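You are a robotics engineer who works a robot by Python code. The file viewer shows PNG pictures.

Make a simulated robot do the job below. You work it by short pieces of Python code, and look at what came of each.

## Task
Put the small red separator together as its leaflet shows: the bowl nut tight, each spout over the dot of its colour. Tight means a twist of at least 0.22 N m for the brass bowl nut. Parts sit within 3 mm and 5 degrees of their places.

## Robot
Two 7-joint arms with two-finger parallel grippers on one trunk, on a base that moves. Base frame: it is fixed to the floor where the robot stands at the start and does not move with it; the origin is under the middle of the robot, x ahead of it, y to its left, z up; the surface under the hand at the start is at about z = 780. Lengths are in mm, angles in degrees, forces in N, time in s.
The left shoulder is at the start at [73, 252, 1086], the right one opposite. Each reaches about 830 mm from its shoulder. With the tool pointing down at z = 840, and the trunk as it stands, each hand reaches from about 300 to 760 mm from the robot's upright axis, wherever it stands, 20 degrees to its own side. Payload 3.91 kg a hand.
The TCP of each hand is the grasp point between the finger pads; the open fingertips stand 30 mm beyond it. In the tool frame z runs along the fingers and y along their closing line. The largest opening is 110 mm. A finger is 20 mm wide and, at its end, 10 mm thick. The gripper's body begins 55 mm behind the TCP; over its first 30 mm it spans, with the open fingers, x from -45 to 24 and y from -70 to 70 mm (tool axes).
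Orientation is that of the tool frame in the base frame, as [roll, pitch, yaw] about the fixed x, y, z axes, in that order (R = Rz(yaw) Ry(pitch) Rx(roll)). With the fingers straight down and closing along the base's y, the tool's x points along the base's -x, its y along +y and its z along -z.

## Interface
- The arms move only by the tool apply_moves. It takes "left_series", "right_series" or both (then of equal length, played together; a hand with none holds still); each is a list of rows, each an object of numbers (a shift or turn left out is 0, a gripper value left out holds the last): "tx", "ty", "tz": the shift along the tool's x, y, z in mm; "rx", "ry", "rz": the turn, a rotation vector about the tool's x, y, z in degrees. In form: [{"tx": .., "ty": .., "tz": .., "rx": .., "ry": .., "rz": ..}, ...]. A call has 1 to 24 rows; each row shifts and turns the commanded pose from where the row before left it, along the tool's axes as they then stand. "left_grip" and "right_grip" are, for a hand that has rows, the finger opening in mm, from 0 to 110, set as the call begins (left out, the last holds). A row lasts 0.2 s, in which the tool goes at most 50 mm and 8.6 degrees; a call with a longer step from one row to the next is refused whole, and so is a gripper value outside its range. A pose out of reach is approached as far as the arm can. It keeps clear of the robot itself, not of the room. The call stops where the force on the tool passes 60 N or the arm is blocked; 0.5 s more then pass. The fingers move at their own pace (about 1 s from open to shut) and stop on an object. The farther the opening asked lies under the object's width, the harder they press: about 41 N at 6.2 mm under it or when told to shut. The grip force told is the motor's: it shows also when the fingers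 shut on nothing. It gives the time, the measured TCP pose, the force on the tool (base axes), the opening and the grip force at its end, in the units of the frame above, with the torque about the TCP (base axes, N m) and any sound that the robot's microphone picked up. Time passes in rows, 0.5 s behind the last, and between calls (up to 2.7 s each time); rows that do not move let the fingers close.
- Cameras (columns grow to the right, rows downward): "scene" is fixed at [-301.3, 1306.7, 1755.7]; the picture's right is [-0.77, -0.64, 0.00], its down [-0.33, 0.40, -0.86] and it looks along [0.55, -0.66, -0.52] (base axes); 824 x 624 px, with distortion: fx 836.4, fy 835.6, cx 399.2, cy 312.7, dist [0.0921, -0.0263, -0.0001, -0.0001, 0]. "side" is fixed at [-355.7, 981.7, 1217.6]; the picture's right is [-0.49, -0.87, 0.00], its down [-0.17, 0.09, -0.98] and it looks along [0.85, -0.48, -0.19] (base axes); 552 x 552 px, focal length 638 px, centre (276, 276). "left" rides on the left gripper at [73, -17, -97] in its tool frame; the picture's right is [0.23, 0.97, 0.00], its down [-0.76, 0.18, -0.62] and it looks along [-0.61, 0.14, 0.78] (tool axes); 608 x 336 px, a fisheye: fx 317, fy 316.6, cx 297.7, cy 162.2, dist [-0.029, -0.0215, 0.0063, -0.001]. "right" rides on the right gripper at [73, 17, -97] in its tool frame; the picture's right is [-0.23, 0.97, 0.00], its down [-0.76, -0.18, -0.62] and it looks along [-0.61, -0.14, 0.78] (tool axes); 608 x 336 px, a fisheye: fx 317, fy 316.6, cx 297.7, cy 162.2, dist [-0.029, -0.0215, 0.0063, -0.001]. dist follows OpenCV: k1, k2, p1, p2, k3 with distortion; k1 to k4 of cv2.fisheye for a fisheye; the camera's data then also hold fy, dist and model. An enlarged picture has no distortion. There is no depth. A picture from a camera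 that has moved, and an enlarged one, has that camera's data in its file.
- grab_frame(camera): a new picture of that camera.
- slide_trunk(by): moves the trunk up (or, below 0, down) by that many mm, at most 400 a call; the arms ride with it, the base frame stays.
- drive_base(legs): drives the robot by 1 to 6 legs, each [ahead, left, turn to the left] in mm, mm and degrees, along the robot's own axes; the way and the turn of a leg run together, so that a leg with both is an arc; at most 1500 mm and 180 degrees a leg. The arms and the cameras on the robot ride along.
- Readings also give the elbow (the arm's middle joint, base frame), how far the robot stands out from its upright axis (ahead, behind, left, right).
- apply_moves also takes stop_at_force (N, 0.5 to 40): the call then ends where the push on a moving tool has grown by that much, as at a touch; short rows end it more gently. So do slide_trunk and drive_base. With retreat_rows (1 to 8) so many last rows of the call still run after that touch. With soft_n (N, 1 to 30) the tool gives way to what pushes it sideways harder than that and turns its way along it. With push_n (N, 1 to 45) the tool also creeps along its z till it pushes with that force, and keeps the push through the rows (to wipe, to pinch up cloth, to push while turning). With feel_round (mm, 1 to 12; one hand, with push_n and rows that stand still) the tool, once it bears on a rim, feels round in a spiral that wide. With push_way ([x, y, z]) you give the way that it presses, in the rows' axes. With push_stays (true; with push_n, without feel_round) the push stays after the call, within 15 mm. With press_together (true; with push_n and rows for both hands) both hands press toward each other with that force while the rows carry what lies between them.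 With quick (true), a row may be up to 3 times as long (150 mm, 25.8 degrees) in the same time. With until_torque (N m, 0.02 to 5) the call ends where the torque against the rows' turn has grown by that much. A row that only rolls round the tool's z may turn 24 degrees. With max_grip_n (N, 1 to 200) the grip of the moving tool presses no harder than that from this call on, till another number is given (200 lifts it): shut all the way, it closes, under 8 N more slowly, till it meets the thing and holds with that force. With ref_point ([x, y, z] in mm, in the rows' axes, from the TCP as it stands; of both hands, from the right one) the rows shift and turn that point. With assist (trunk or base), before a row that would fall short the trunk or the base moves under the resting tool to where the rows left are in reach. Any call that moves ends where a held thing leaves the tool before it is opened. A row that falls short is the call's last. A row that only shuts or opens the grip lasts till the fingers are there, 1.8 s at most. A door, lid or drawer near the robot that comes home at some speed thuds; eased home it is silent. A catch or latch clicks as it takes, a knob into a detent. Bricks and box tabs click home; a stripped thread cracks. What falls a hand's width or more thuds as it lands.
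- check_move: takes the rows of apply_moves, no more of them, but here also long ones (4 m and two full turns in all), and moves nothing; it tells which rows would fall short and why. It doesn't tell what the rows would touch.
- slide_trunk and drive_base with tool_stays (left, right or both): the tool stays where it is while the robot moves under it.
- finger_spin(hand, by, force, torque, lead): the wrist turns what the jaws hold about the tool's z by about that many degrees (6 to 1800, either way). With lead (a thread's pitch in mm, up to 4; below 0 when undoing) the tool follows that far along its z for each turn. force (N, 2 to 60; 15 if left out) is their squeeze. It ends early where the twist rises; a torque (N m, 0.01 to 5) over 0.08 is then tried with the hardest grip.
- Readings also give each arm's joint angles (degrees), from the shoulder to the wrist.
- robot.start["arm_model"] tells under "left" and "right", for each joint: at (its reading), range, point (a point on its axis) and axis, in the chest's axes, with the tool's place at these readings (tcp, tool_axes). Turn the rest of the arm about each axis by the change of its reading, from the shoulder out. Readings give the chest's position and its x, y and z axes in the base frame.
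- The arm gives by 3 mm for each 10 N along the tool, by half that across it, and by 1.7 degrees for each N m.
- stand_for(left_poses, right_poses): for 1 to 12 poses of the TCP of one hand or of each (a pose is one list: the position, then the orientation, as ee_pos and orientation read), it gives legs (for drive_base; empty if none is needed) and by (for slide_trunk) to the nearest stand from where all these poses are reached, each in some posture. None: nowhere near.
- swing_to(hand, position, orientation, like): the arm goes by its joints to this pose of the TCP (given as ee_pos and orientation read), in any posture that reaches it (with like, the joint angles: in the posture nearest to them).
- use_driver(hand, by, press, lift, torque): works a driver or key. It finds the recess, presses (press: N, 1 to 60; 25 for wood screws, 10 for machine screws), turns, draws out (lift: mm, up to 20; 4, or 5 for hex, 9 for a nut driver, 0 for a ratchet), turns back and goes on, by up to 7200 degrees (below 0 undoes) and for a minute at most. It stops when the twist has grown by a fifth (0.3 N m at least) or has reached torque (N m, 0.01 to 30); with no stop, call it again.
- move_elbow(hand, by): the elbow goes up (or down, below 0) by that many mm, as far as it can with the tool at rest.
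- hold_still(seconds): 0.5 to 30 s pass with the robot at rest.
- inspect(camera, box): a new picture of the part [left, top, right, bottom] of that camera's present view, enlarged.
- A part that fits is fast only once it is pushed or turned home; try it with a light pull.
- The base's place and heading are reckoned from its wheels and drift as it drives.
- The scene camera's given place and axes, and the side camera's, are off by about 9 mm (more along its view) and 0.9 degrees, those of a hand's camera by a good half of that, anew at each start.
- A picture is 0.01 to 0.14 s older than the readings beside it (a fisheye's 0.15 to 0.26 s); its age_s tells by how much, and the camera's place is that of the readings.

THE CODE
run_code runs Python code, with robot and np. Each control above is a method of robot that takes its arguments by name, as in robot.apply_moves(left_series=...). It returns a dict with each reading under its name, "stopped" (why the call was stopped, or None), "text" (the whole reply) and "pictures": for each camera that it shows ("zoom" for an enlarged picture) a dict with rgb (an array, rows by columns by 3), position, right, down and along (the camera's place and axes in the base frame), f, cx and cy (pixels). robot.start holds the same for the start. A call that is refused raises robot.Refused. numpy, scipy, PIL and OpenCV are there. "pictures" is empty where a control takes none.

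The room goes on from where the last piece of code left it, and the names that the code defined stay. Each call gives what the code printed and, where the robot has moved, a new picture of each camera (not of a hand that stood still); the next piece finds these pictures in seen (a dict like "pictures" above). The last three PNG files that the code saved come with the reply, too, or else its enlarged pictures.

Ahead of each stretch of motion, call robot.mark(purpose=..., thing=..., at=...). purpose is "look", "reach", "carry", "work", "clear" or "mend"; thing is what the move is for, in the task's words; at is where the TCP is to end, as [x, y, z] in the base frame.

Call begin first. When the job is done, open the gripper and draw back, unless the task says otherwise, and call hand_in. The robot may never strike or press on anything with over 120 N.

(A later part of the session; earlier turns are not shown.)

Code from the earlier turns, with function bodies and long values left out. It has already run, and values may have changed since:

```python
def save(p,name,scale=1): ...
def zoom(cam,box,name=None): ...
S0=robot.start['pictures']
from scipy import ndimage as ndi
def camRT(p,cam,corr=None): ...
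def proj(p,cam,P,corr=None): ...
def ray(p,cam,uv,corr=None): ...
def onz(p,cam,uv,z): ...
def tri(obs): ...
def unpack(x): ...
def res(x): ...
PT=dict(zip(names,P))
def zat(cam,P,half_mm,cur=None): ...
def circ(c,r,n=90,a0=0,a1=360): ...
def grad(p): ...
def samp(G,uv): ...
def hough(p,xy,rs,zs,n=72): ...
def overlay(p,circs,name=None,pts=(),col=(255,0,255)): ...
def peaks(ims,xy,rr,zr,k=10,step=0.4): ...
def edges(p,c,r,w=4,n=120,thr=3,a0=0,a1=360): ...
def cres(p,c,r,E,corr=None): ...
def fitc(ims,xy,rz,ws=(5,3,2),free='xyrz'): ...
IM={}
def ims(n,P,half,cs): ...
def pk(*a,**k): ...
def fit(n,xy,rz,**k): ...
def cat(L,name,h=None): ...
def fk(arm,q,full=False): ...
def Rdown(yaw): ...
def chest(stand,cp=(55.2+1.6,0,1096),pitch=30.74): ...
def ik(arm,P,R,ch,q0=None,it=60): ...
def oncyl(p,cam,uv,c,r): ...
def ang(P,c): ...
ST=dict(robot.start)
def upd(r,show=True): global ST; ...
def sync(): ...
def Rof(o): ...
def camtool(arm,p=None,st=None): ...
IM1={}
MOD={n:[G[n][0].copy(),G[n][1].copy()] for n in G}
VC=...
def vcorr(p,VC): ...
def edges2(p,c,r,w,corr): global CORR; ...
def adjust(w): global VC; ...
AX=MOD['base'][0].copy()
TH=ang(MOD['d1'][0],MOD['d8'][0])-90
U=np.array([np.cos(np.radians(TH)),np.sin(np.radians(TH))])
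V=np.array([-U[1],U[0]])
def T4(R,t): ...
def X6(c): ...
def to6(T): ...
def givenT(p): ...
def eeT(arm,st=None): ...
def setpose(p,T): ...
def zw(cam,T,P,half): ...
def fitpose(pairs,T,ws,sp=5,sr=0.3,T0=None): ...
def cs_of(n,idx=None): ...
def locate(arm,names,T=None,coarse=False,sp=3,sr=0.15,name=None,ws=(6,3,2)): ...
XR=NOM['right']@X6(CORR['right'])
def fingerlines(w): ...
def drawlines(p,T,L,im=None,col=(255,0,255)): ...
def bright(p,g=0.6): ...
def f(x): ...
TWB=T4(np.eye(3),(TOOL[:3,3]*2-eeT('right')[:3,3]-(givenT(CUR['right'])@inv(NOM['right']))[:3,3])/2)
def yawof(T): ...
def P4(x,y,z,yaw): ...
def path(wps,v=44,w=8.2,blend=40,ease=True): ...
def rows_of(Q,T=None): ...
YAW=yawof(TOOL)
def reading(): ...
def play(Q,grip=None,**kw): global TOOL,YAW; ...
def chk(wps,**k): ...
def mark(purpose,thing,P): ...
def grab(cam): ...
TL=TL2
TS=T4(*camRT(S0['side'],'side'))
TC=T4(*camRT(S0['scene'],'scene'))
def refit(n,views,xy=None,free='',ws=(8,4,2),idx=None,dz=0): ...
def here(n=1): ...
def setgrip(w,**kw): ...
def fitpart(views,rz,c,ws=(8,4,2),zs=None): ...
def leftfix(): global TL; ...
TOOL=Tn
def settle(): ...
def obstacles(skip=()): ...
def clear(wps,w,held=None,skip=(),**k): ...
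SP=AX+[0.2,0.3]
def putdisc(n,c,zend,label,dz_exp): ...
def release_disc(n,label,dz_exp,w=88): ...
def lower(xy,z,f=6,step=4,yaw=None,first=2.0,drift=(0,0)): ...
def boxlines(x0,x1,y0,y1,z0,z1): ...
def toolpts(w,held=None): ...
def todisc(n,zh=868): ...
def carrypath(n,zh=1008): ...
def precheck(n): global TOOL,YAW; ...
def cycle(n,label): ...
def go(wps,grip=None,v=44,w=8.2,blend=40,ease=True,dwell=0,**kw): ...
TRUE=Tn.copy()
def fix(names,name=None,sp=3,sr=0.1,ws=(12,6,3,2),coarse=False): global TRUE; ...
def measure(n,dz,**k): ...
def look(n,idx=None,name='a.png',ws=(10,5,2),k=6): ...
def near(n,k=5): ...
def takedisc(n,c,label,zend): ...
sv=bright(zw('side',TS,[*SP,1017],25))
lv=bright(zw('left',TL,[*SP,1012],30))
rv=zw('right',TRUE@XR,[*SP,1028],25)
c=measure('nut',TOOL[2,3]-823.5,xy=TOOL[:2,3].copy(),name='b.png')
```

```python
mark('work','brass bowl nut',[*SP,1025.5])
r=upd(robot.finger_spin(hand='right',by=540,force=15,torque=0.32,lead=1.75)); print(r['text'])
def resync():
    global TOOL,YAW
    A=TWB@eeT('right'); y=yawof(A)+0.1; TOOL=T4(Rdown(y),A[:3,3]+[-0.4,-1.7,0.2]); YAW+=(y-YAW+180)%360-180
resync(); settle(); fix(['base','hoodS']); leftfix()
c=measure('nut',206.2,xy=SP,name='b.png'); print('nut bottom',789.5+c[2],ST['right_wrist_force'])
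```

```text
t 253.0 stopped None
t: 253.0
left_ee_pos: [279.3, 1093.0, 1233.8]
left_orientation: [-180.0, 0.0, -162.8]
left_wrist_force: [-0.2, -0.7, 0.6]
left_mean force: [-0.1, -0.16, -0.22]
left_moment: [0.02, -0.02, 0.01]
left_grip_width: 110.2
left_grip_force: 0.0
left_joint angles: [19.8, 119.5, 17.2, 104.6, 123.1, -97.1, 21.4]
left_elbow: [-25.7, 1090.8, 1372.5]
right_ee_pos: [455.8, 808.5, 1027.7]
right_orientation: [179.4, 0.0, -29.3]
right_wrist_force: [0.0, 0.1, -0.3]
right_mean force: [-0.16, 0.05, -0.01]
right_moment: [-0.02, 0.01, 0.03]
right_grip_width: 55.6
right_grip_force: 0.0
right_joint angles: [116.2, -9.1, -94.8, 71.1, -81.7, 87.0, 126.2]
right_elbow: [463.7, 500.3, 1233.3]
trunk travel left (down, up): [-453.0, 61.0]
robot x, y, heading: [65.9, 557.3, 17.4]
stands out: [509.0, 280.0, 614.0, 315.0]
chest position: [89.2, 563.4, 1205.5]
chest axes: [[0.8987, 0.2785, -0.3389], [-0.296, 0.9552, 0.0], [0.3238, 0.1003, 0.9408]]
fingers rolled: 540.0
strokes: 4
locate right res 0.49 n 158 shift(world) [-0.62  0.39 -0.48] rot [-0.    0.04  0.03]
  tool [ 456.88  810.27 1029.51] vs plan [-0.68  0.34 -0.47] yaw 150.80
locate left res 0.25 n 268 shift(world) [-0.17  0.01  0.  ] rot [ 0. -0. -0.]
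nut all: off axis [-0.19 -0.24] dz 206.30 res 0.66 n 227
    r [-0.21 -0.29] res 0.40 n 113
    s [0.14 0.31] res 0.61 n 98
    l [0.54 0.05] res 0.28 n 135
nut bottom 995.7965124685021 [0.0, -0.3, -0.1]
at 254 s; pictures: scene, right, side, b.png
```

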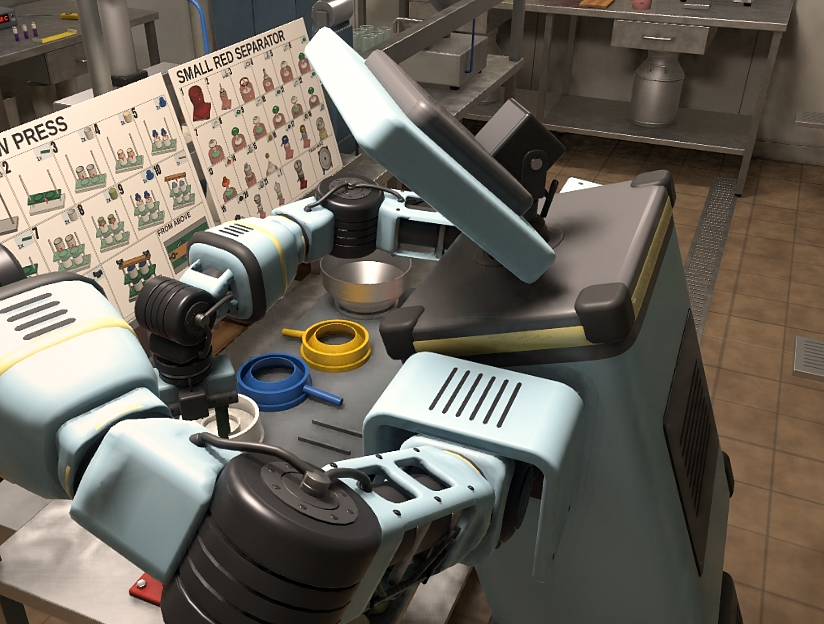

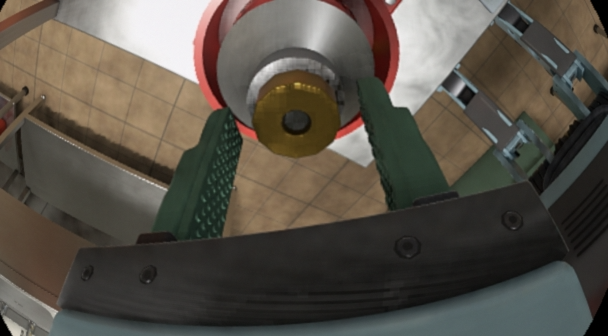

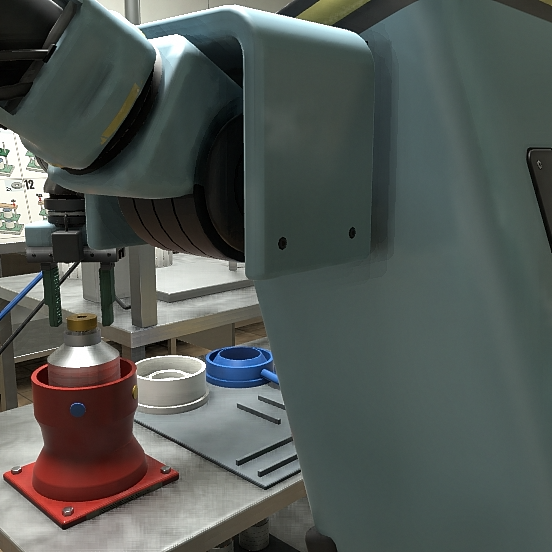

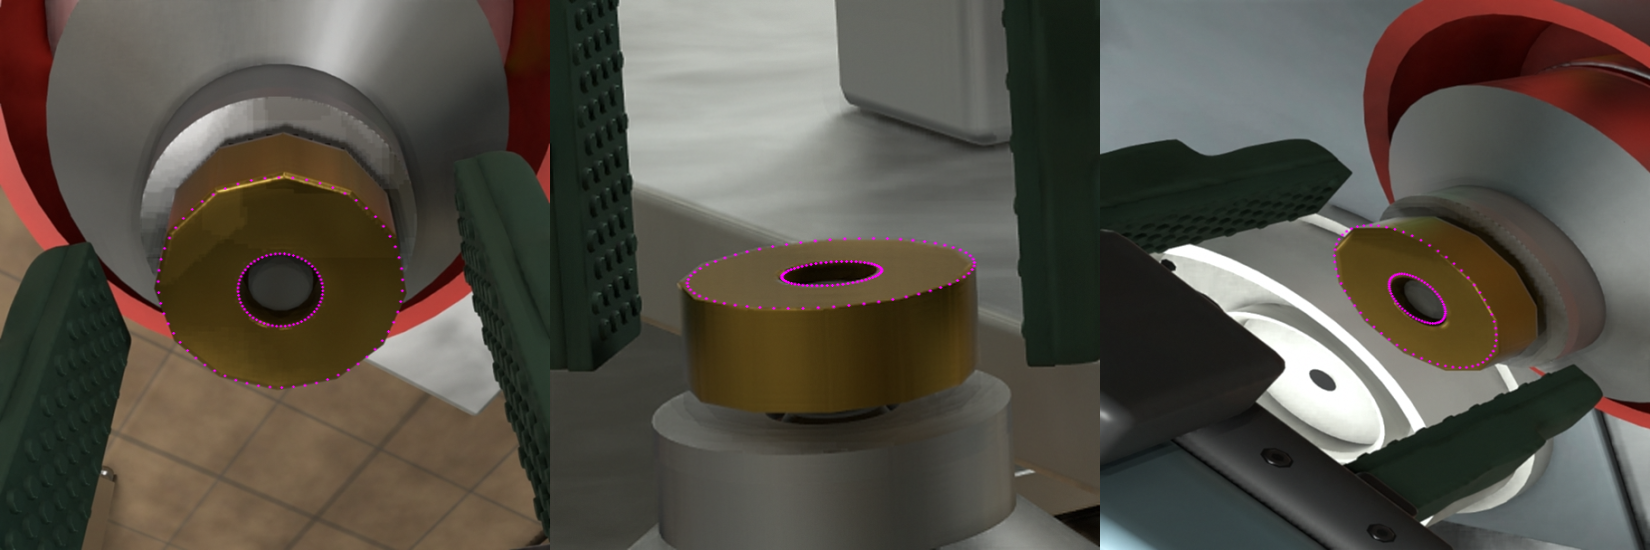

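```python
r=upd(robot.finger_spin(hand='right',by=1200,force=15,torque=0.32,lead=1.75)); print('\n'.join(l for l in r['text'].split('\n') if not l.startswith('left')))
YAW=-83-ST['right_joint angles'][6]
resync(); settle(); fix(['base','hoodS']); leftfix(); print(YAW)
c=measure('nut',202,xy=SP,name='b.png'); print('nut bottom',789.5+c[2],ST['right_wrist_force'])
```

```text
t 314.8 stopped None
t: 314.8
right_ee_pos: [455.4, 808.8, 1024.6]
right_orientation: [-179.9, 0.3, -49.1]
right_wrist_force: [-0.2, 0.4, -0.2]
right_mean force: [-0.18, 0.23, 0.16]
right_moment: [0.02, 0.01, 0.01]
right_grip_width: 56.2
right_grip_force: 0.1
right_joint angles: [113.1, -8.3, -91.3, 72.4, -86.3, 88.9, 147.0]
right_elbow: [469.5, 500.4, 1215.3]
trunk travel left (down, up): [-455.0, 59.0]
robot x, y, heading: [65.9, 557.3, 17.4]
stands out: [510.0, 280.0, 614.0, 314.0]
chest position: [89.2, 563.4, 1205.5]
chest axes: [[0.8986, 0.2785, -0.339], [-0.296, 0.9552, 0.0], [0.3238, 0.1003, 0.9408]]
fingers rolled: 920.0
strokes: 6
locate right res 0.28 n 188 shift(world) [-0.29  0.96 -0.38] rot [-0.04  0.01  0.01]
  tool [ 456.81  811.24 1026.54] vs plan [-0.34  1.01 -0.33] yaw 131.00
locate left res 0.24 n 257 shift(world) [ 0.06 -0.01 -0.04] rot [0. 0. 0.]
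-229.00052359691472
nut all: off axis [0.08 0.36] dz 201.99 res 0.84 n 189
    r [0.07 0.49] res 0.43 n 97
    s [-0.55  0.07] res 0.74 n 78
    l [ 0.4 -0.1] res 0.34 n 114
nut bottom 991.4877562555912 [-0.4, 0.1, -0.1]
at 315 s; pictures: scene, right, side, b.png
```

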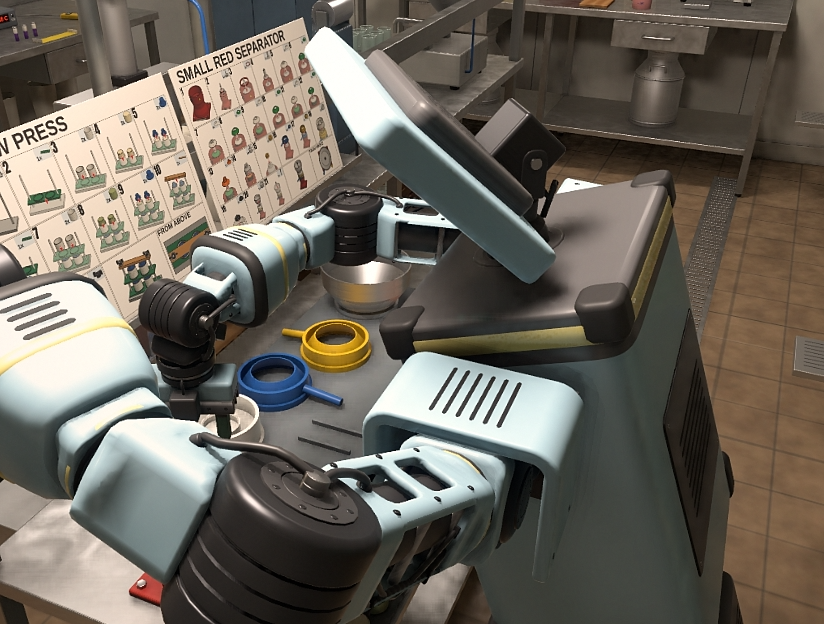

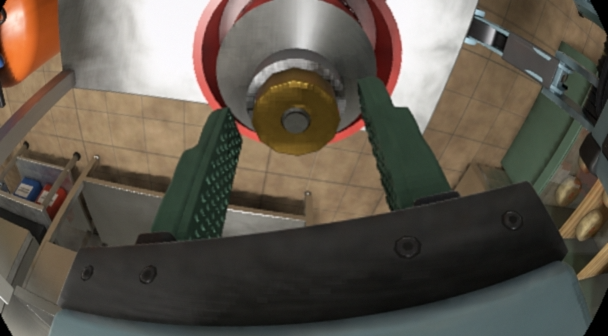

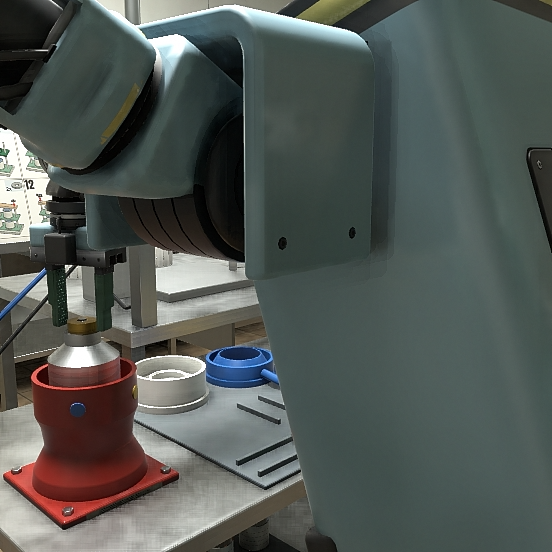

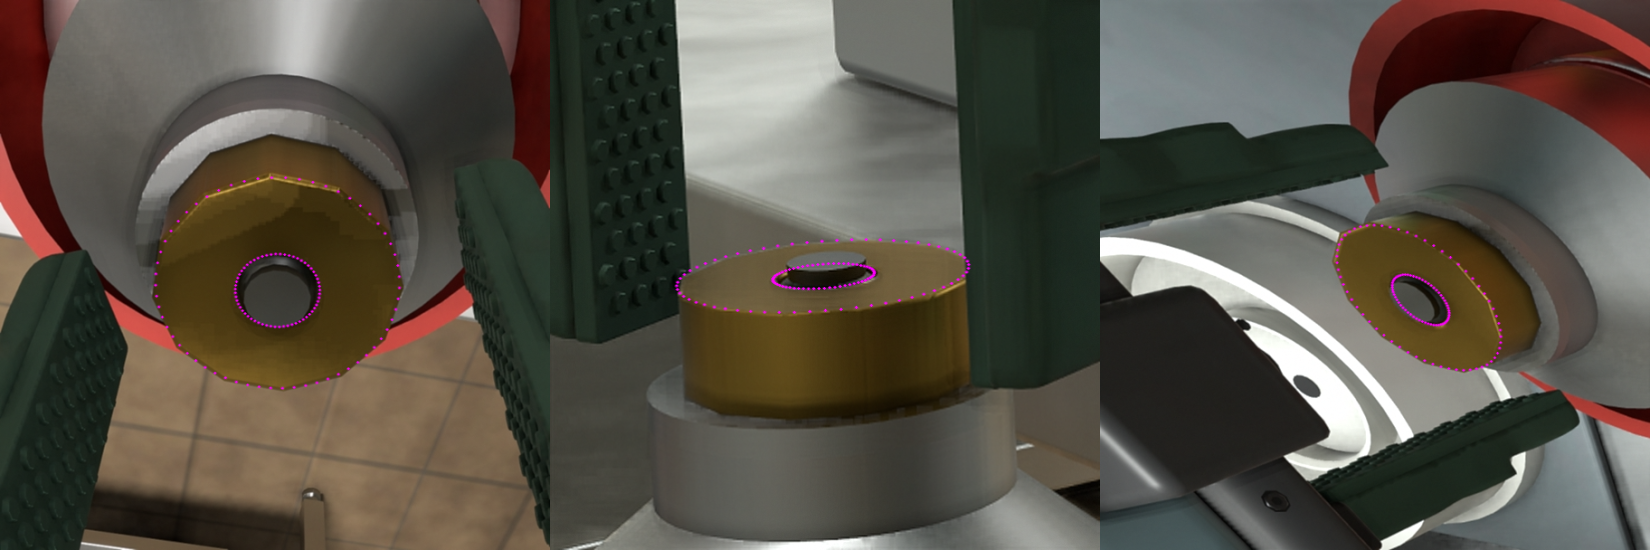

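```python
print({k:v for k,v in r.items() if not k.startswith('left') and k not in('text','pictures')})
print([l for l in r['text'].split('\n') if l.startswith('left')][-3:])
v=zw('right',TRUE@XR,[*SP,1005],28); save(bright(v),'a.png')
zt=803.3+c[2]
# angle of the flats
def flats(v,cxy,z):
    a=np.radians(np.arange(0,360,1.0)); rs=np.arange(16.5,20.5,0.05); gx,gy=grad(v)
    P=np.stack([cxy[0]+rs[None]*np.cos(a)[:,None],cxy[1]+rs[None]*np.sin(a)[:,None],np.full((360,len(rs)),z)],-1)
    uv=proj(v,'w',P.reshape(-1,3)).reshape(360,len(rs),2); g=np.hypot(np.linalg.norm(samp(gx,uv),axis=2),np.linalg.norm(samp(gy,uv),axis=2))
    rr=rs[g.argmax(1)]; rr=np.clip(rr-ndi.median_filter(rr,31,mode='wrap'),-0.6,0.6)
    return (np.degrees(np.angle(np.sum(rr*np.exp(12j*a))))/12+15)%30
fl=flats(v,c[:2],zt); print('flat normal',fl,'closing line',(yawof(TRUE)+90)%30)
```

```text
{'stopped': None, 't': 314.8, 'right_ee_pos': [455.4, 808.8, 1024.6], 'right_orientation': [-179.9, 0.3, -49.1], 'right_wrist_force': [-0.2, 0.4, -0.2], 'right_mean force': [-0.18, 0.23, 0.16], 'right_moment': [0.02, 0.01, 0.01], 'right_grip_width': 56.2, 'right_grip_force': 0.1, 'right_joint angles': [113.1, -8.3, -91.3, 72.4, -86.3, 88.9, 147.0], 'right_elbow': [469.5, 500.4, 1215.3], 'trunk travel left (down, up)': [-455.0, 59.0], 'robot x, y, heading': [65.9, 557.3, 17.4], 'stands out': [510.0, 280.0, 614.0, 314.0], 'chest position': [89.2, 563.4, 1205.5], 'chest axes': [[0.8986, 0.2785, -0.339], [-0.296, 0.9552, 0.0], [0.3238, 0.1003, 0.9408]], 'fingers rolled': 920.0, 'strokes': 6}
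['left_grip_force: 0.1', 'left_joint angles: [19.8, 119.5, 17.2, 104.6, 123.1, -97.1, 21.4]', 'left_elbow: [-25.7, 1090.8, 1372.5]']
flat normal 16.609261356844847 closing line 10.998972841488296
at 315 s; pictures: a.png
```

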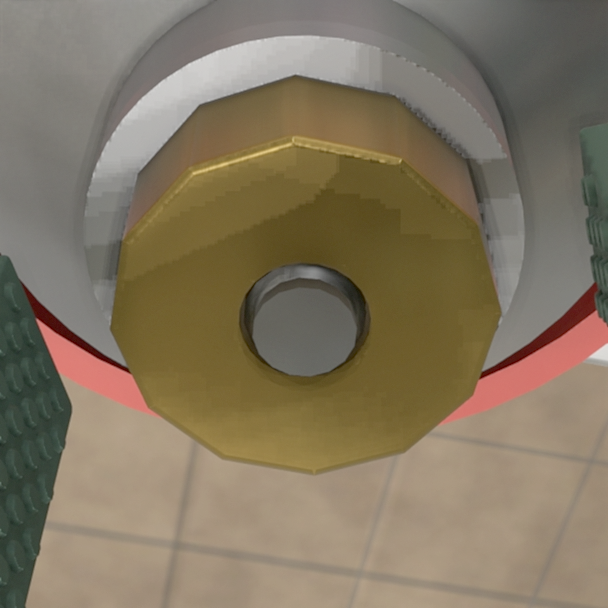

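```python
mark('work','brass bowl nut',[*SP,1026])
yn=YAW+35.6
r=go([[*(AX+[0.1,0.1]),1026.0,yn]],grip=46)
setgrip(0,max_grip_n=200)
m0=ST['right_moment'][2]
r=upd(robot.apply_moves(right_series=[{'rz':0.6}]*24,until_torque=0.28)); print('\n'.join(l for l in r['text'].split('\n') if not l.startswith('left')))
```

```text
t 316.9 stop: None | at [ 458.16  810.74 1025.48] yaw 166.3 | off plan [ 0.78  0.2  -0.52] | F [0.7, 0.4, 0.6] M [0.0, -0.02, 0.0] grip 46.0 0.0
    ["right joints allow a turn about the tool's z of: [60.0, -280.0]"]
t 317.7 stop: None grip 36.3 41.2 F [0.2, 0.2, -0.9] M [-0.02, 0.01, 0.02]
t 318.7 stopped stopped in row 3 (right hand): the torque grew by the amount asked; the commanded pose is now the measured one
t: 318.7
right_ee_pos: [456.0, 807.8, 1023.4]
right_orientation: [-179.9, 0.3, -13.9]
right_wrist_force: [0.1, 0.5, -0.4]
right_moment: [0.0, 0.01, 0.05]
right_grip_width: 36.3
right_grip_force: 40.9
right_joint angles: [112.6, -8.3, -90.8, 72.1, -86.7, 89.5, 111.5]
right_elbow: [467.0, 497.9, 1212.1]
right joints allow a turn about the tool's z of: [60.0, -280.0]
trunk travel left (down, up): [-455.0, 59.0]
robot x, y, heading: [65.9, 557.3, 17.4]
stands out: [529.0, 280.0, 615.0, 314.0]
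chest position: [89.2, 563.5, 1205.5]
chest axes: [[0.8987, 0.2784, -0.339], [-0.296, 0.9552, -0.0001], [0.3238, 0.1004, 0.9408]]
stopped in row 3 (right hand): the torque grew by the amount asked; the commanded pose is now the measured one
at 319 s; pictures: scene, right, side
```

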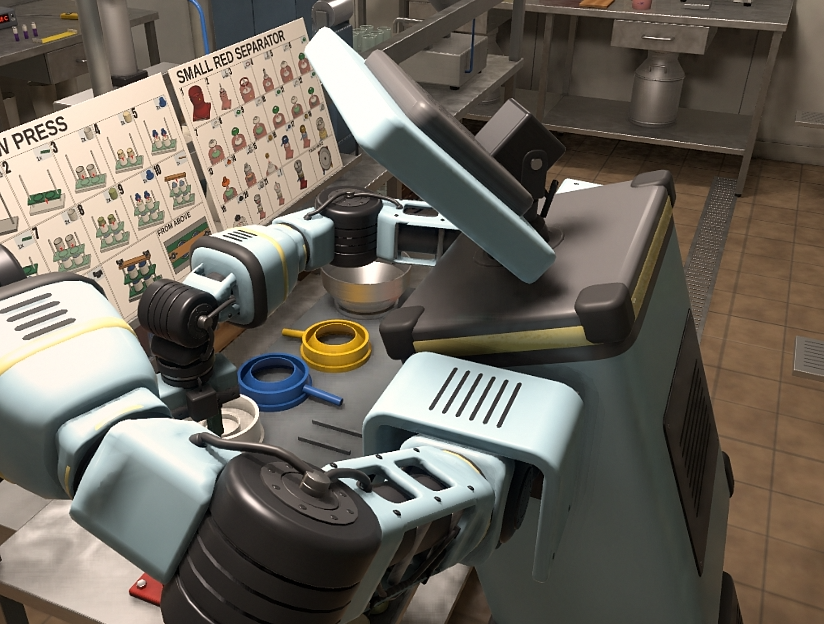

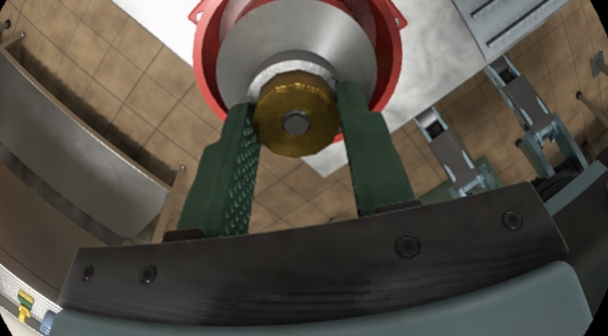

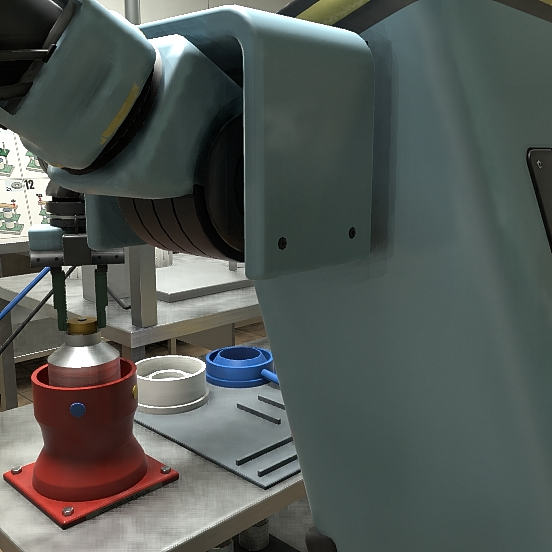

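```python
r=upd(robot.apply_moves(right_series=[{'rz':0.25},{'rz':0.25},{'rz':0},{'rz':0},{'rz':0}])); print(r['right_moment'],r['right_orientation'],r['right_joint angles'][6],r['right_wrist_force'])
print([l for l in r['text'].split('\n') if 'mean' in l or 'sound' in l or 'heard' in l])
```

```text
t 319.8 stopped None
[0.02, -0.03, 0.19] [-179.8, 0.3, -14.0] 111.7 [0.5, -0.1, 0.5]
['left_mean force: [-0.32, 0.02, -0.24]', 'right_mean force: [0.2, 0.3, 0.28]']
at 320 s; pictures: scene, side
```

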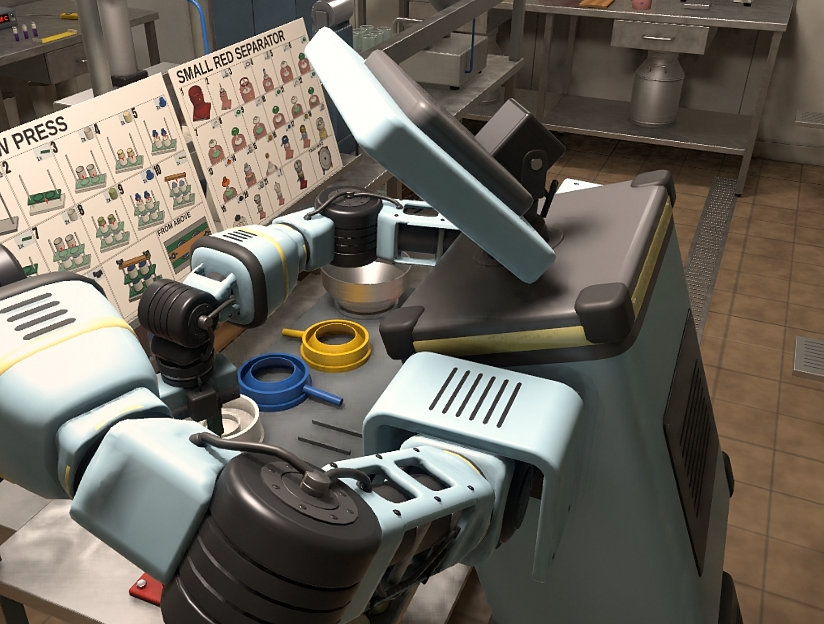

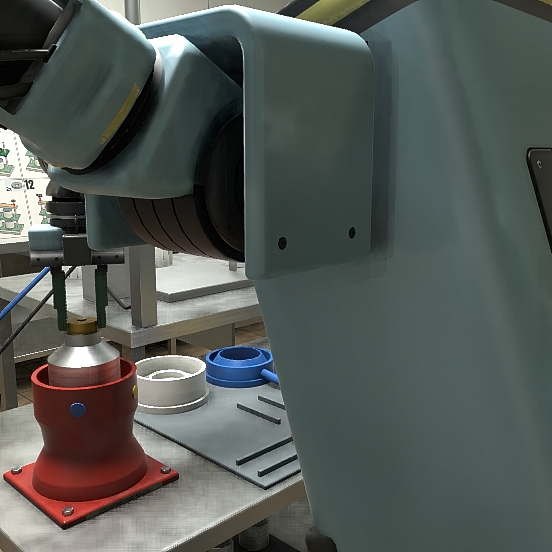

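```python
r=upd(robot.apply_moves(right_series=[{'rz':0.25},{'rz':0.25},{'rz':0},{'rz':0},{'rz':0}])); print(r['right_moment'],r['right_orientation'],r['right_joint angles'][6],r['right_wrist_force'])
print([l for l in r['text'].split('\n') if not any(l.startswith(k) for k in('t:','left_','right_','trunk','robot x','stands','chest'))])
settle(); print(ST['right_moment'],ST['right_joint angles'][6])
```

```text
t 320.9 stopped None
[-0.03, 0.01, 0.33] [-179.8, 0.3, -14.5] 112.1 [-0.1, 0.7, -0.9]
["right joints allow a turn about the tool's z of: [60.0, -280.0]"]
[-0.01, 0.07, 0.32] 112.2
at 321 s; pictures: scene, side
```

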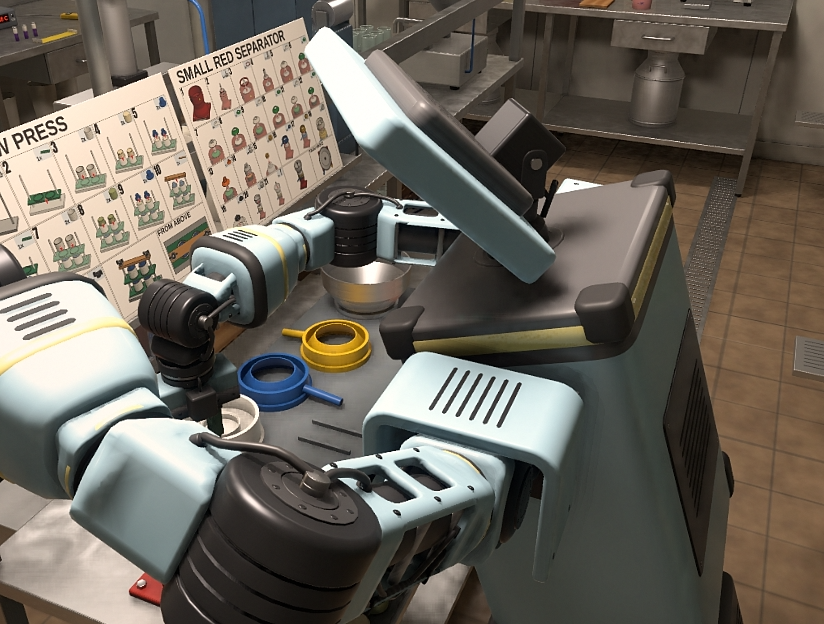

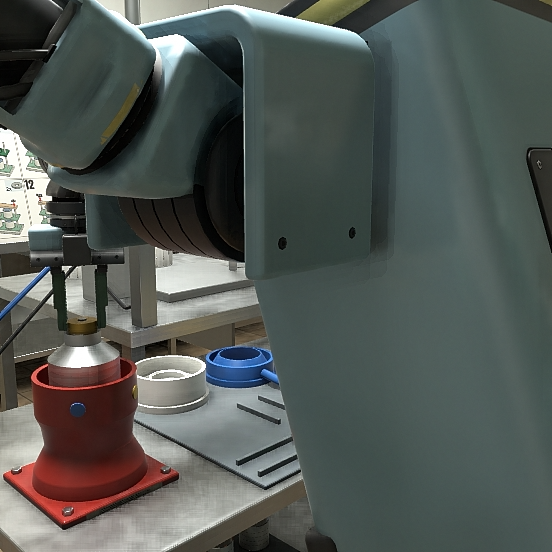

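```python
def asw(p): return setpose(p,T4(*camRT(p,p['cam'],{p['cam']:VC[p['view']]})))
Bl=MOD['blue'][0]; Ye=MOD['yellow'][0]
vb=[asw(p) for p in IM['blue']+IM1['blue']]; vy=[asw(p) for p in IM['yellow']+IM1['yellow']]
print('blue',pk(vb,Bl,(38,76),(786,838),k=14,step=0.3)); print('yellow',pk(vy,Ye,(38,76),(786,838),k=14,step=0.3))
sv=bright(zw('side',TS,[*Bl,815],85)); 
s2=bright(zw('scene',TC,[*Ye,815],85))
def prof(p,xy,uvs):
    out=[]
    for uv in uvs:
        t,d=ray(p,'w',uv); d=d[0]; s=((xy-t[:2])@d[:2])/(d[:2]@d[:2]); P=t+s*d; out.append((round(float(np.linalg.norm(P[:2]-xy)),1),round(float(P[2]),1)))
    return out
cat([sv,s2],'a.png',h=800); cat([bright(vy[3]),bright(vb[3])],'b.png',h=800)
```

```text
blue [(39.8, 833.4, 12.0), (39.8, 833.1, 12.0), (39.5, 833.1, 12.0), (39.5, 833.4, 12.0), (40.4, 833.4, 12.0), (40.1, 833.4, 12.0), (40.1, 833.1, 12.0), (39.8, 833.7, 12.0), (59.9, 827.4, 12.0), (65.9, 826.8, 11.8), (41.9, 833.1, 11.7), (71.3, 801.3, 7.1), (63.8, 823.8, 6.5), (71.3, 789.3, 6.5)]
yellow [(39.2, 833.4, 11.2), (41.9, 833.4, 11.1), (59.3, 827.4, 10.0), (65.9, 827.4, 9.9), (70.7, 801.0, 7.1), (65.9, 801.0, 6.6), (50.6, 821.4, 6.6), (71.3, 789.9, 6.5), (62.0, 830.7, 6.2), (63.2, 824.7, 5.8), (62.0, 795.3, 5.8), (64.7, 798.6, 5.7), (62.0, 825.3, 5.5), (60.5, 797.1, 5.5)]
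at 321 s; pictures: a.png, b.png
```

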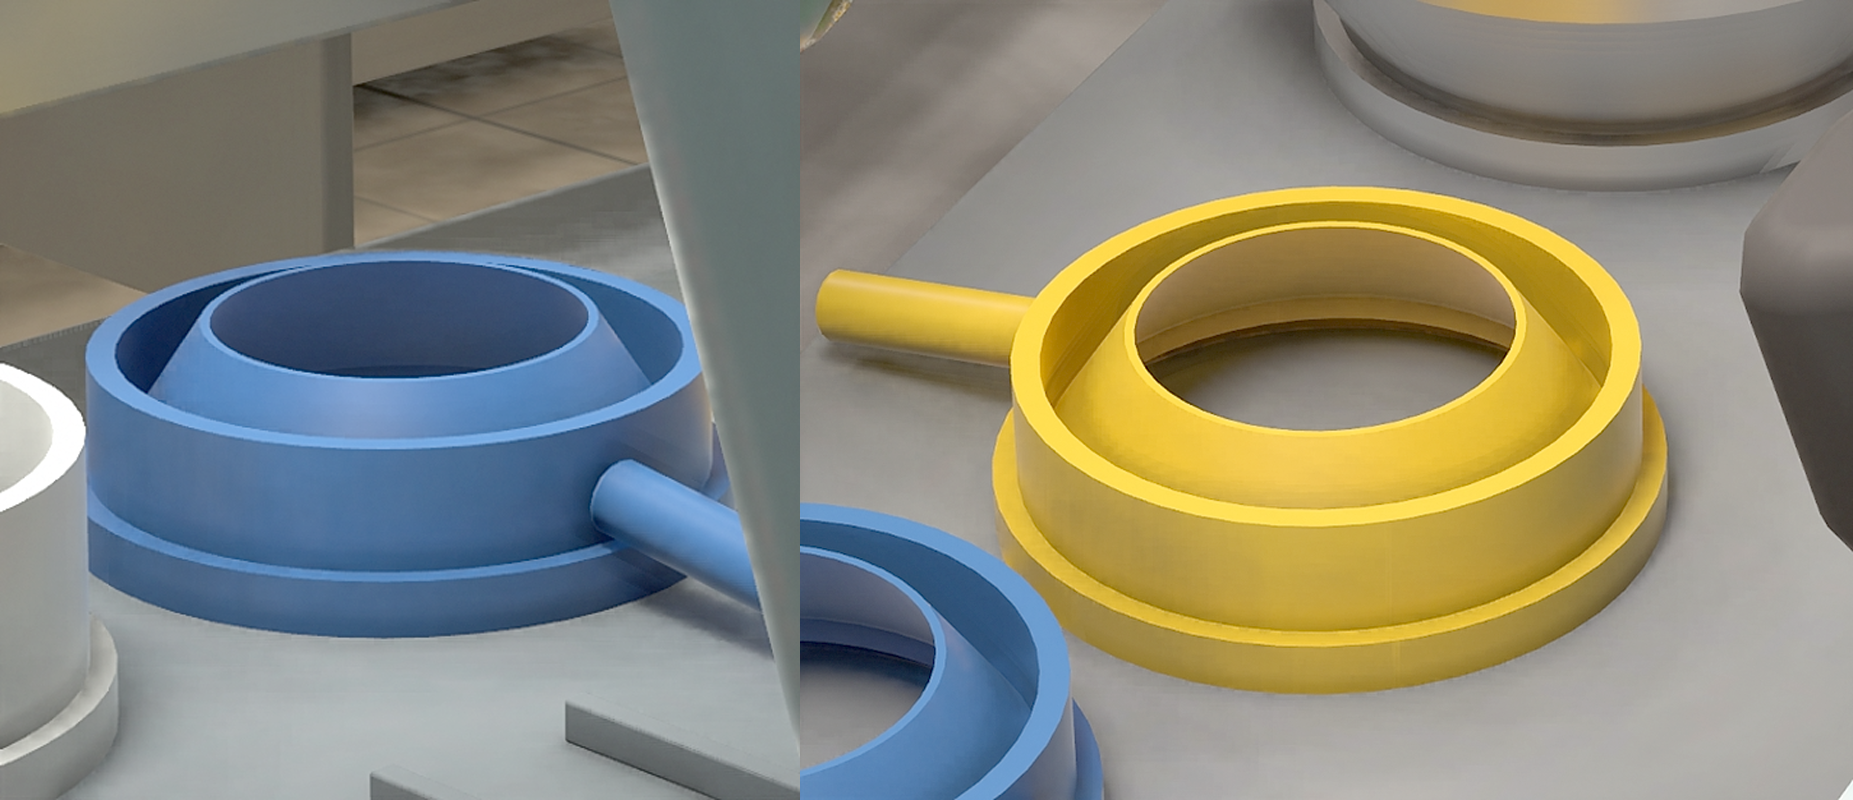

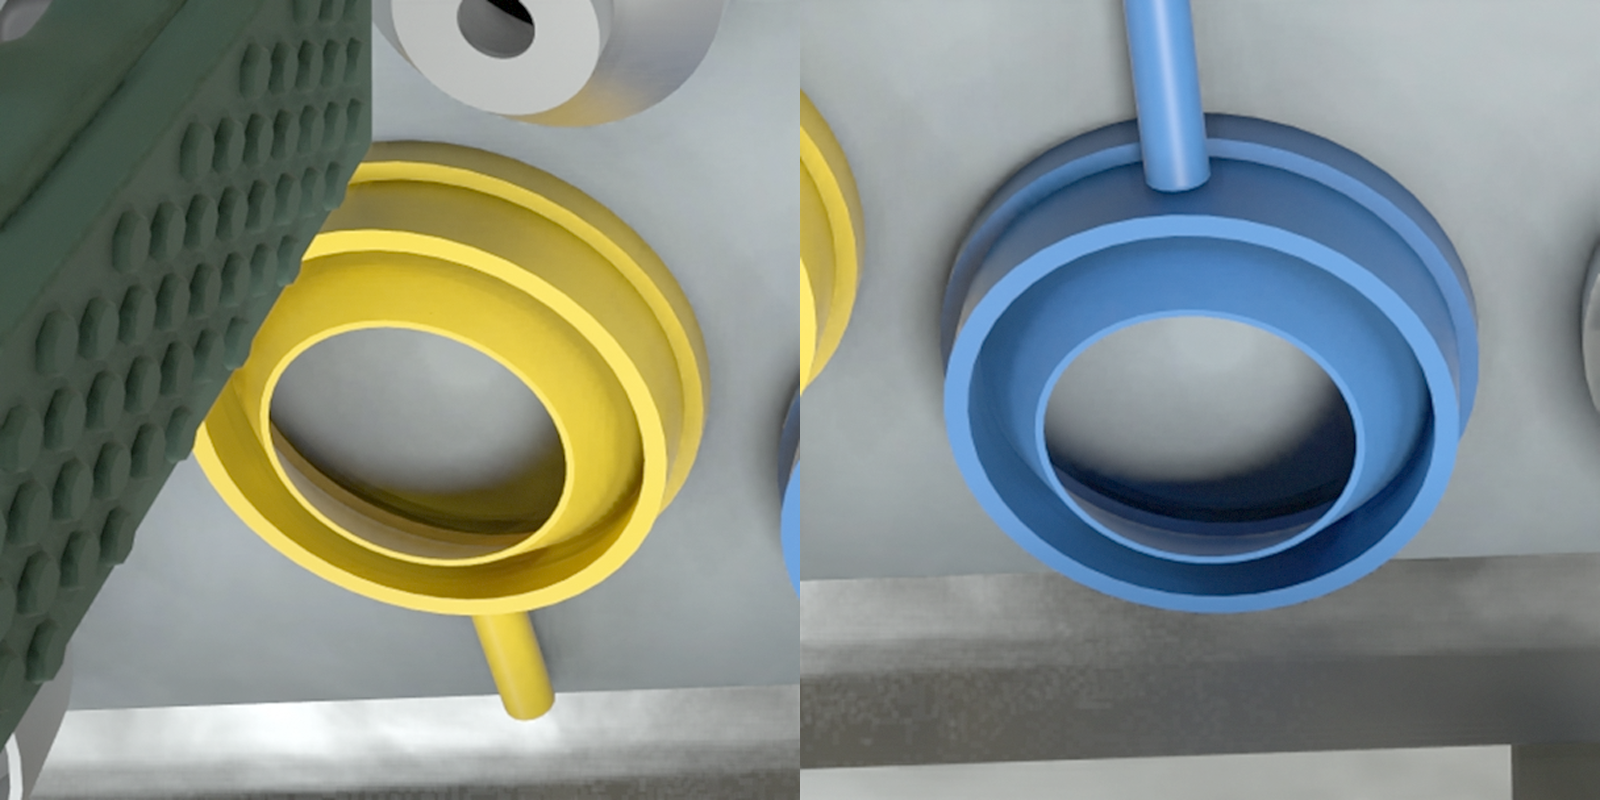

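```python
def onplane(p,uv,c,az):
    n=np.array([-np.sin(np.radians(az)),np.cos(np.radians(az)),0]); t,d=ray(p,'w',uv); d=d[0]; P=t+d*((np.r_[c,0]-t)@n)/(d@n)
    return round(float((P[:2]-c)@[np.cos(np.radians(az)),np.sin(np.radians(az))]),1),round(float(P[2]),1)
k=552/800
print('blue top/bottom',[onplane(sv,np.array(uv)*k,Bl,TH+180) for uv in[(630,460),(740,510),(600,535),(750,607)]])
k=626/800
print('yellow',[onplane(s2,(np.array(uv)-[800,0])*k,Ye,TH) for uv in[(835,270),(1025,296),(830,339),(1005,366)]])
k=608/800
print('tips',ang(onz(vy[3],'w',np.array((530,703))*k,803)[0],Ye),ang(PT['btip'],Bl))
for nm,o in [('leaflet corner',[(S0['scene'],'scene',(222,247)),(S0['side'],'side',(206,217))]),('shelf post top',[(S0['scene'],'scene',(147,318)),(S0['side'],'side',(141,240))])]:
    P,e=tri(o); print(nm,P,P[:2]@U,P[:2]@V,np.round(e,1))
P=onz(S0['scene'],'scene',[(0,412),(200,275),(370,165)],1030); print(P,P[:,:2]@U)
AZB,AZY=157.9,233.85
def e_(az): return np.array([np.cos(np.radians(az)),np.sin(np.radians(az))])
RP=81.6
pb=Bl+e_(TH+180)*RP; qb=AX+e_(AZB)*RP; py=Ye+e_(TH)*RP; qy=AX+e_(AZY)*RP
YAW=-194.5; TOOL=T4(Rdown(YAW),TOOL[:3,3])
Q=np.array([[*AX,1070,-180],[*(AX+pb)/2,1000,-90],[*pb,900,TH-20],[*pb,821,TH],[*pb,900,TH],[*(pb+qb)/2,1060,TH-19],[*qb,1070,AZB-180],[*qb,959,AZB-180],[*qb,1070,AZB-180],[*(qb+py)/2,1030,0],[*py,900,TH],[*py,821,TH],[*py,900,TH],[*(py+qy)/2,1070,-55],[*qy,1075,AZY-360],[*qy,987,AZY-360]])
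print(robot.check_move(right_series=rows_of(Q)[0])['text'])
```

```text
blue top/bottom [(69.6, 818.9), (100.9, 816.2), (60.8, 800.6), (103.8, 796.6)]
yellow [(119.4, 816.2), (72.3, 821.8), (122.0, 797.8), (78.4, 802.5)]
tips 12.856088104446506 -163.91043883483235
leaflet corner [ 750.92  512.76 1095.91] 863.8027905276272 283.99684004387007 [2.4 2.4]
shelf post top [ 724.66  667.73 1055.07] 881.6210600073987 440.15899506545065 [24.1 24.1]
[[ 694.36  944.43 1030.  ]
 [ 801.05  530.52 1030.  ]
 [ 927.94  -58.9  1030.  ]] [929.37 916.89 875.06]
right hand would fall short: row 7, 9, 12, 13 (row 7: the arm would meet the robot's body; short by 5.0 mm and 0.0 degrees; another posture of the arm reaches the last pose; with assist the robot looks for a place from which the rows are in reach)
at 321 s; pictures: scene, side
```

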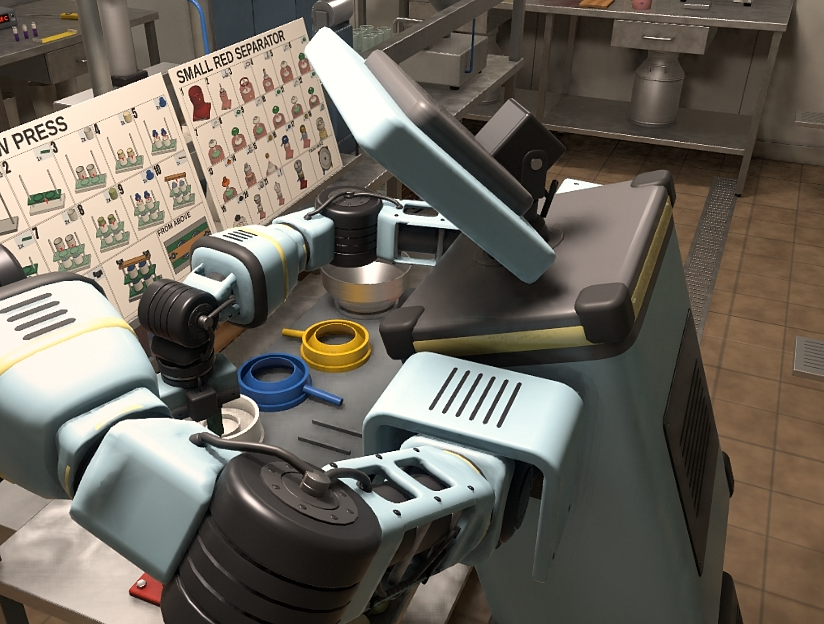

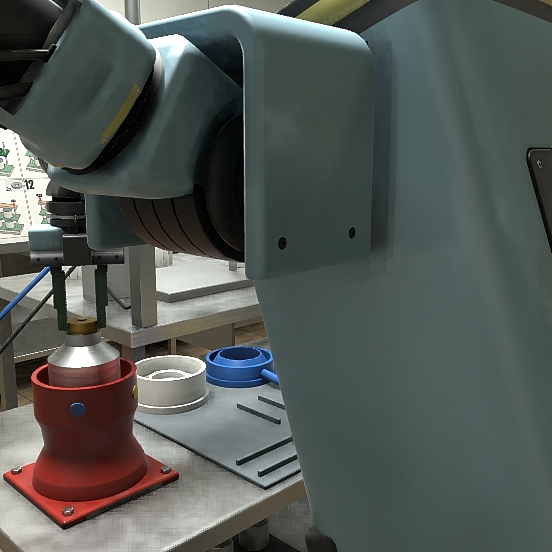

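```python
P,e=tri([(s2,'w',np.array((826-800,305))*626/800),(vy[3],'w',np.array((530,707))*608/800)]); print('yellow tip',P,e,ang(P,Ye),np.linalg.norm(P[:2]-Ye))
a=S0['scene']['rgb'][170:450,0:400]; b=S0['side']['rgb'][180:360,0:420]
save(a,'a.png',3); save(b,'b.png',3)
grab('left'); zl=zw('left',TL,[780,560,1060],330); save(bright(zl),'c.png',1.5)
```

```text
yellow tip [832.84 324.59 800.17] [np.float64(0.34210713024666256), np.float64(0.34210713024684697)] 12.222071495043583 128.53950712442835
at 321 s; pictures: a.png, b.png, c.png
```

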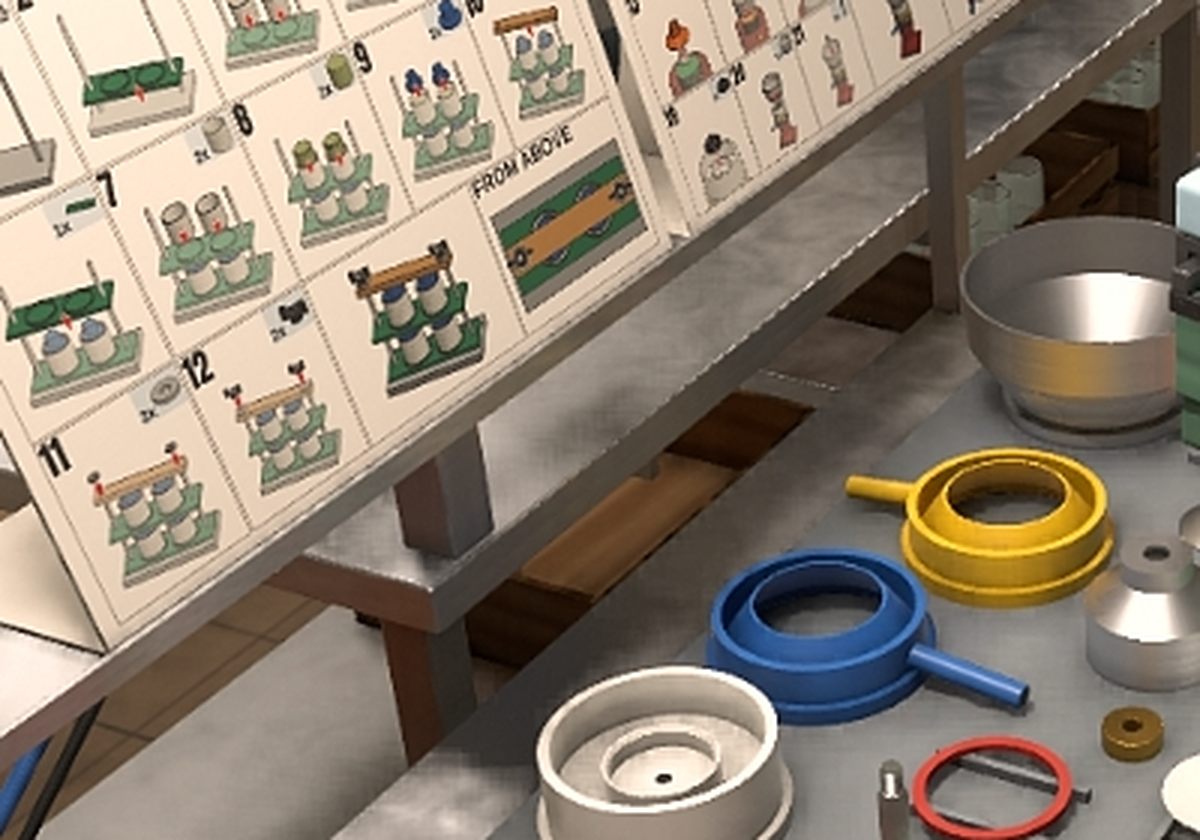

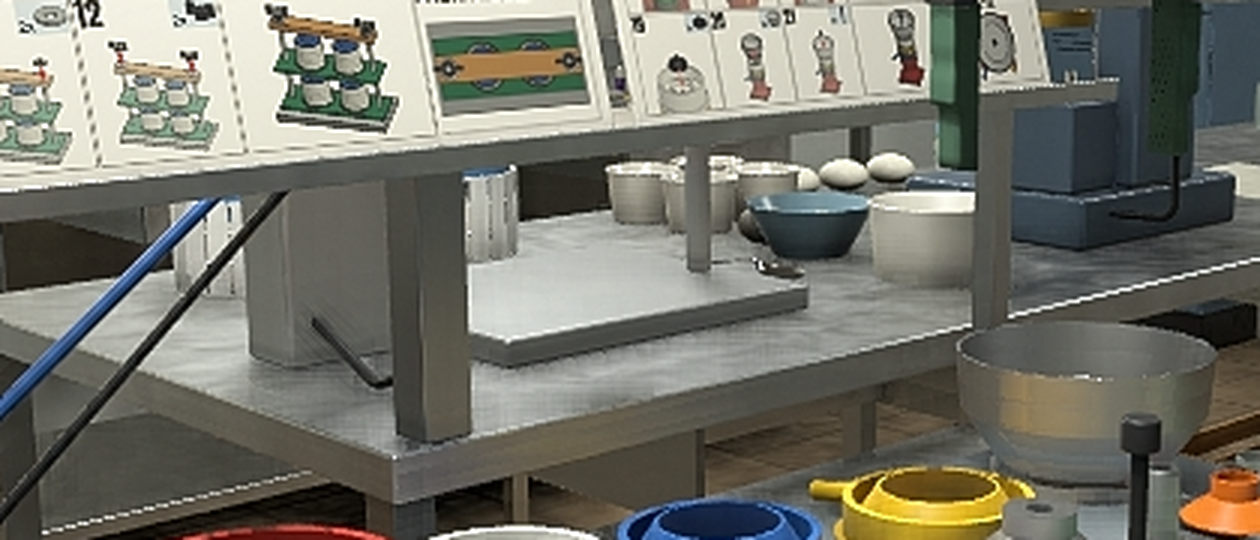

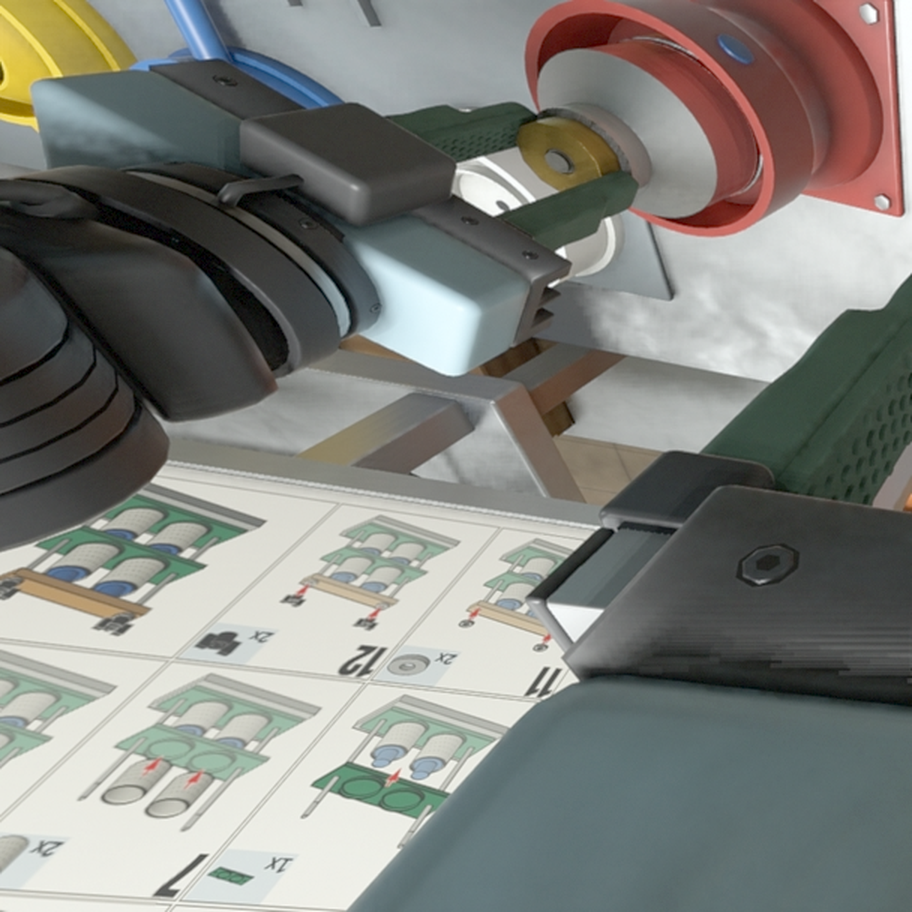

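```python
sa=lambda x,y:(S0['scene'],'scene',((x+.5)/3-.5,170+(y+.5)/3-.5)); sb=lambda x,y:(S0['side'],'side',((x+.5)/3-.5,180+(y+.5)/3-.5))
for nm,o in [('small leaflet corner',[sa(694,235),sb(638,122)]),('panel corner',[sa(528,333),sb(437,137),(zl,'w',(0,0))][:2]),('panel 11/12',[sa(252,533),sb(100,168),(zl,'w',(497/1.5,528/1.5))]),('panel 12',[sa(370,444),sb(245,154),(zl,'w',(335/1.5,505/1.5))]),('bench corner',[sa(433,594),sb(393,461),(zl,'w',(497/1.5,402/1.5))]),
  ('ledge end',[(S0['scene'],'scene',(358,160)),sb(1116,79)]),('leaflet top',[(S0['scene'],'scene',(303,18)),(S0['side'],'side',(330,88))])]:
    P,e=tri(o); print(nm,P,'u %.0f v %.0f'%(P[:2]@U,P[:2]@V),np.round(e,1))
# ledge front edge: rays of the scene and side cameras, for several u
for u0 in(850,870,890,910,930):
    out=[]
    for p,cam,uv in [sa(100,668),sa(600,300),sb(100,183),sb(700,122),sb(700,146),(zl,'w',(400/1.5,492/1.5))]:
        t,d=ray(p,cam,uv); d=d[0]; out.append(round(float((t+d*(u0-t[:2]@U)/(d[:2]@U))[2])))
    print(u0,out)
```

```text
small leaflet corner [ 744.31  501.28 1090.61] u 854 v 275 [0.7 0.7]
panel corner [ 716.32  638.01 1092.74] u 865 v 414 [1.5 1.5]
panel 11/12 [ 657.02  832.86 1093.46] u 863 v 618 [0.8 0.7 1.5]
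panel 12 [ 681.25  755.08 1093.83] u 864 v 536 [0.5 1.5 1.2]
bench corner [866.1  630.72 857.74] u 1007 v 365 [1.8 0.6 2. ]
ledge end [ 870.42   35.97 1086.84] u 846 v -207 [6.3 6.3]
leaflet top [ 967.06   90.29 1367.55] u 954 v -182 [0.2 0.2]
850 [1091, 1096, 1087, 1088, 1072, 1089]
870 [1074, 1079, 1084, 1085, 1069, 1075]
890 [1058, 1062, 1081, 1082, 1066, 1061]
910 [1041, 1046, 1079, 1079, 1063, 1047]
930 [1024, 1029, 1076, 1076, 1059, 1033]
at 321 s; pictures: none, as the robot has not moved
```

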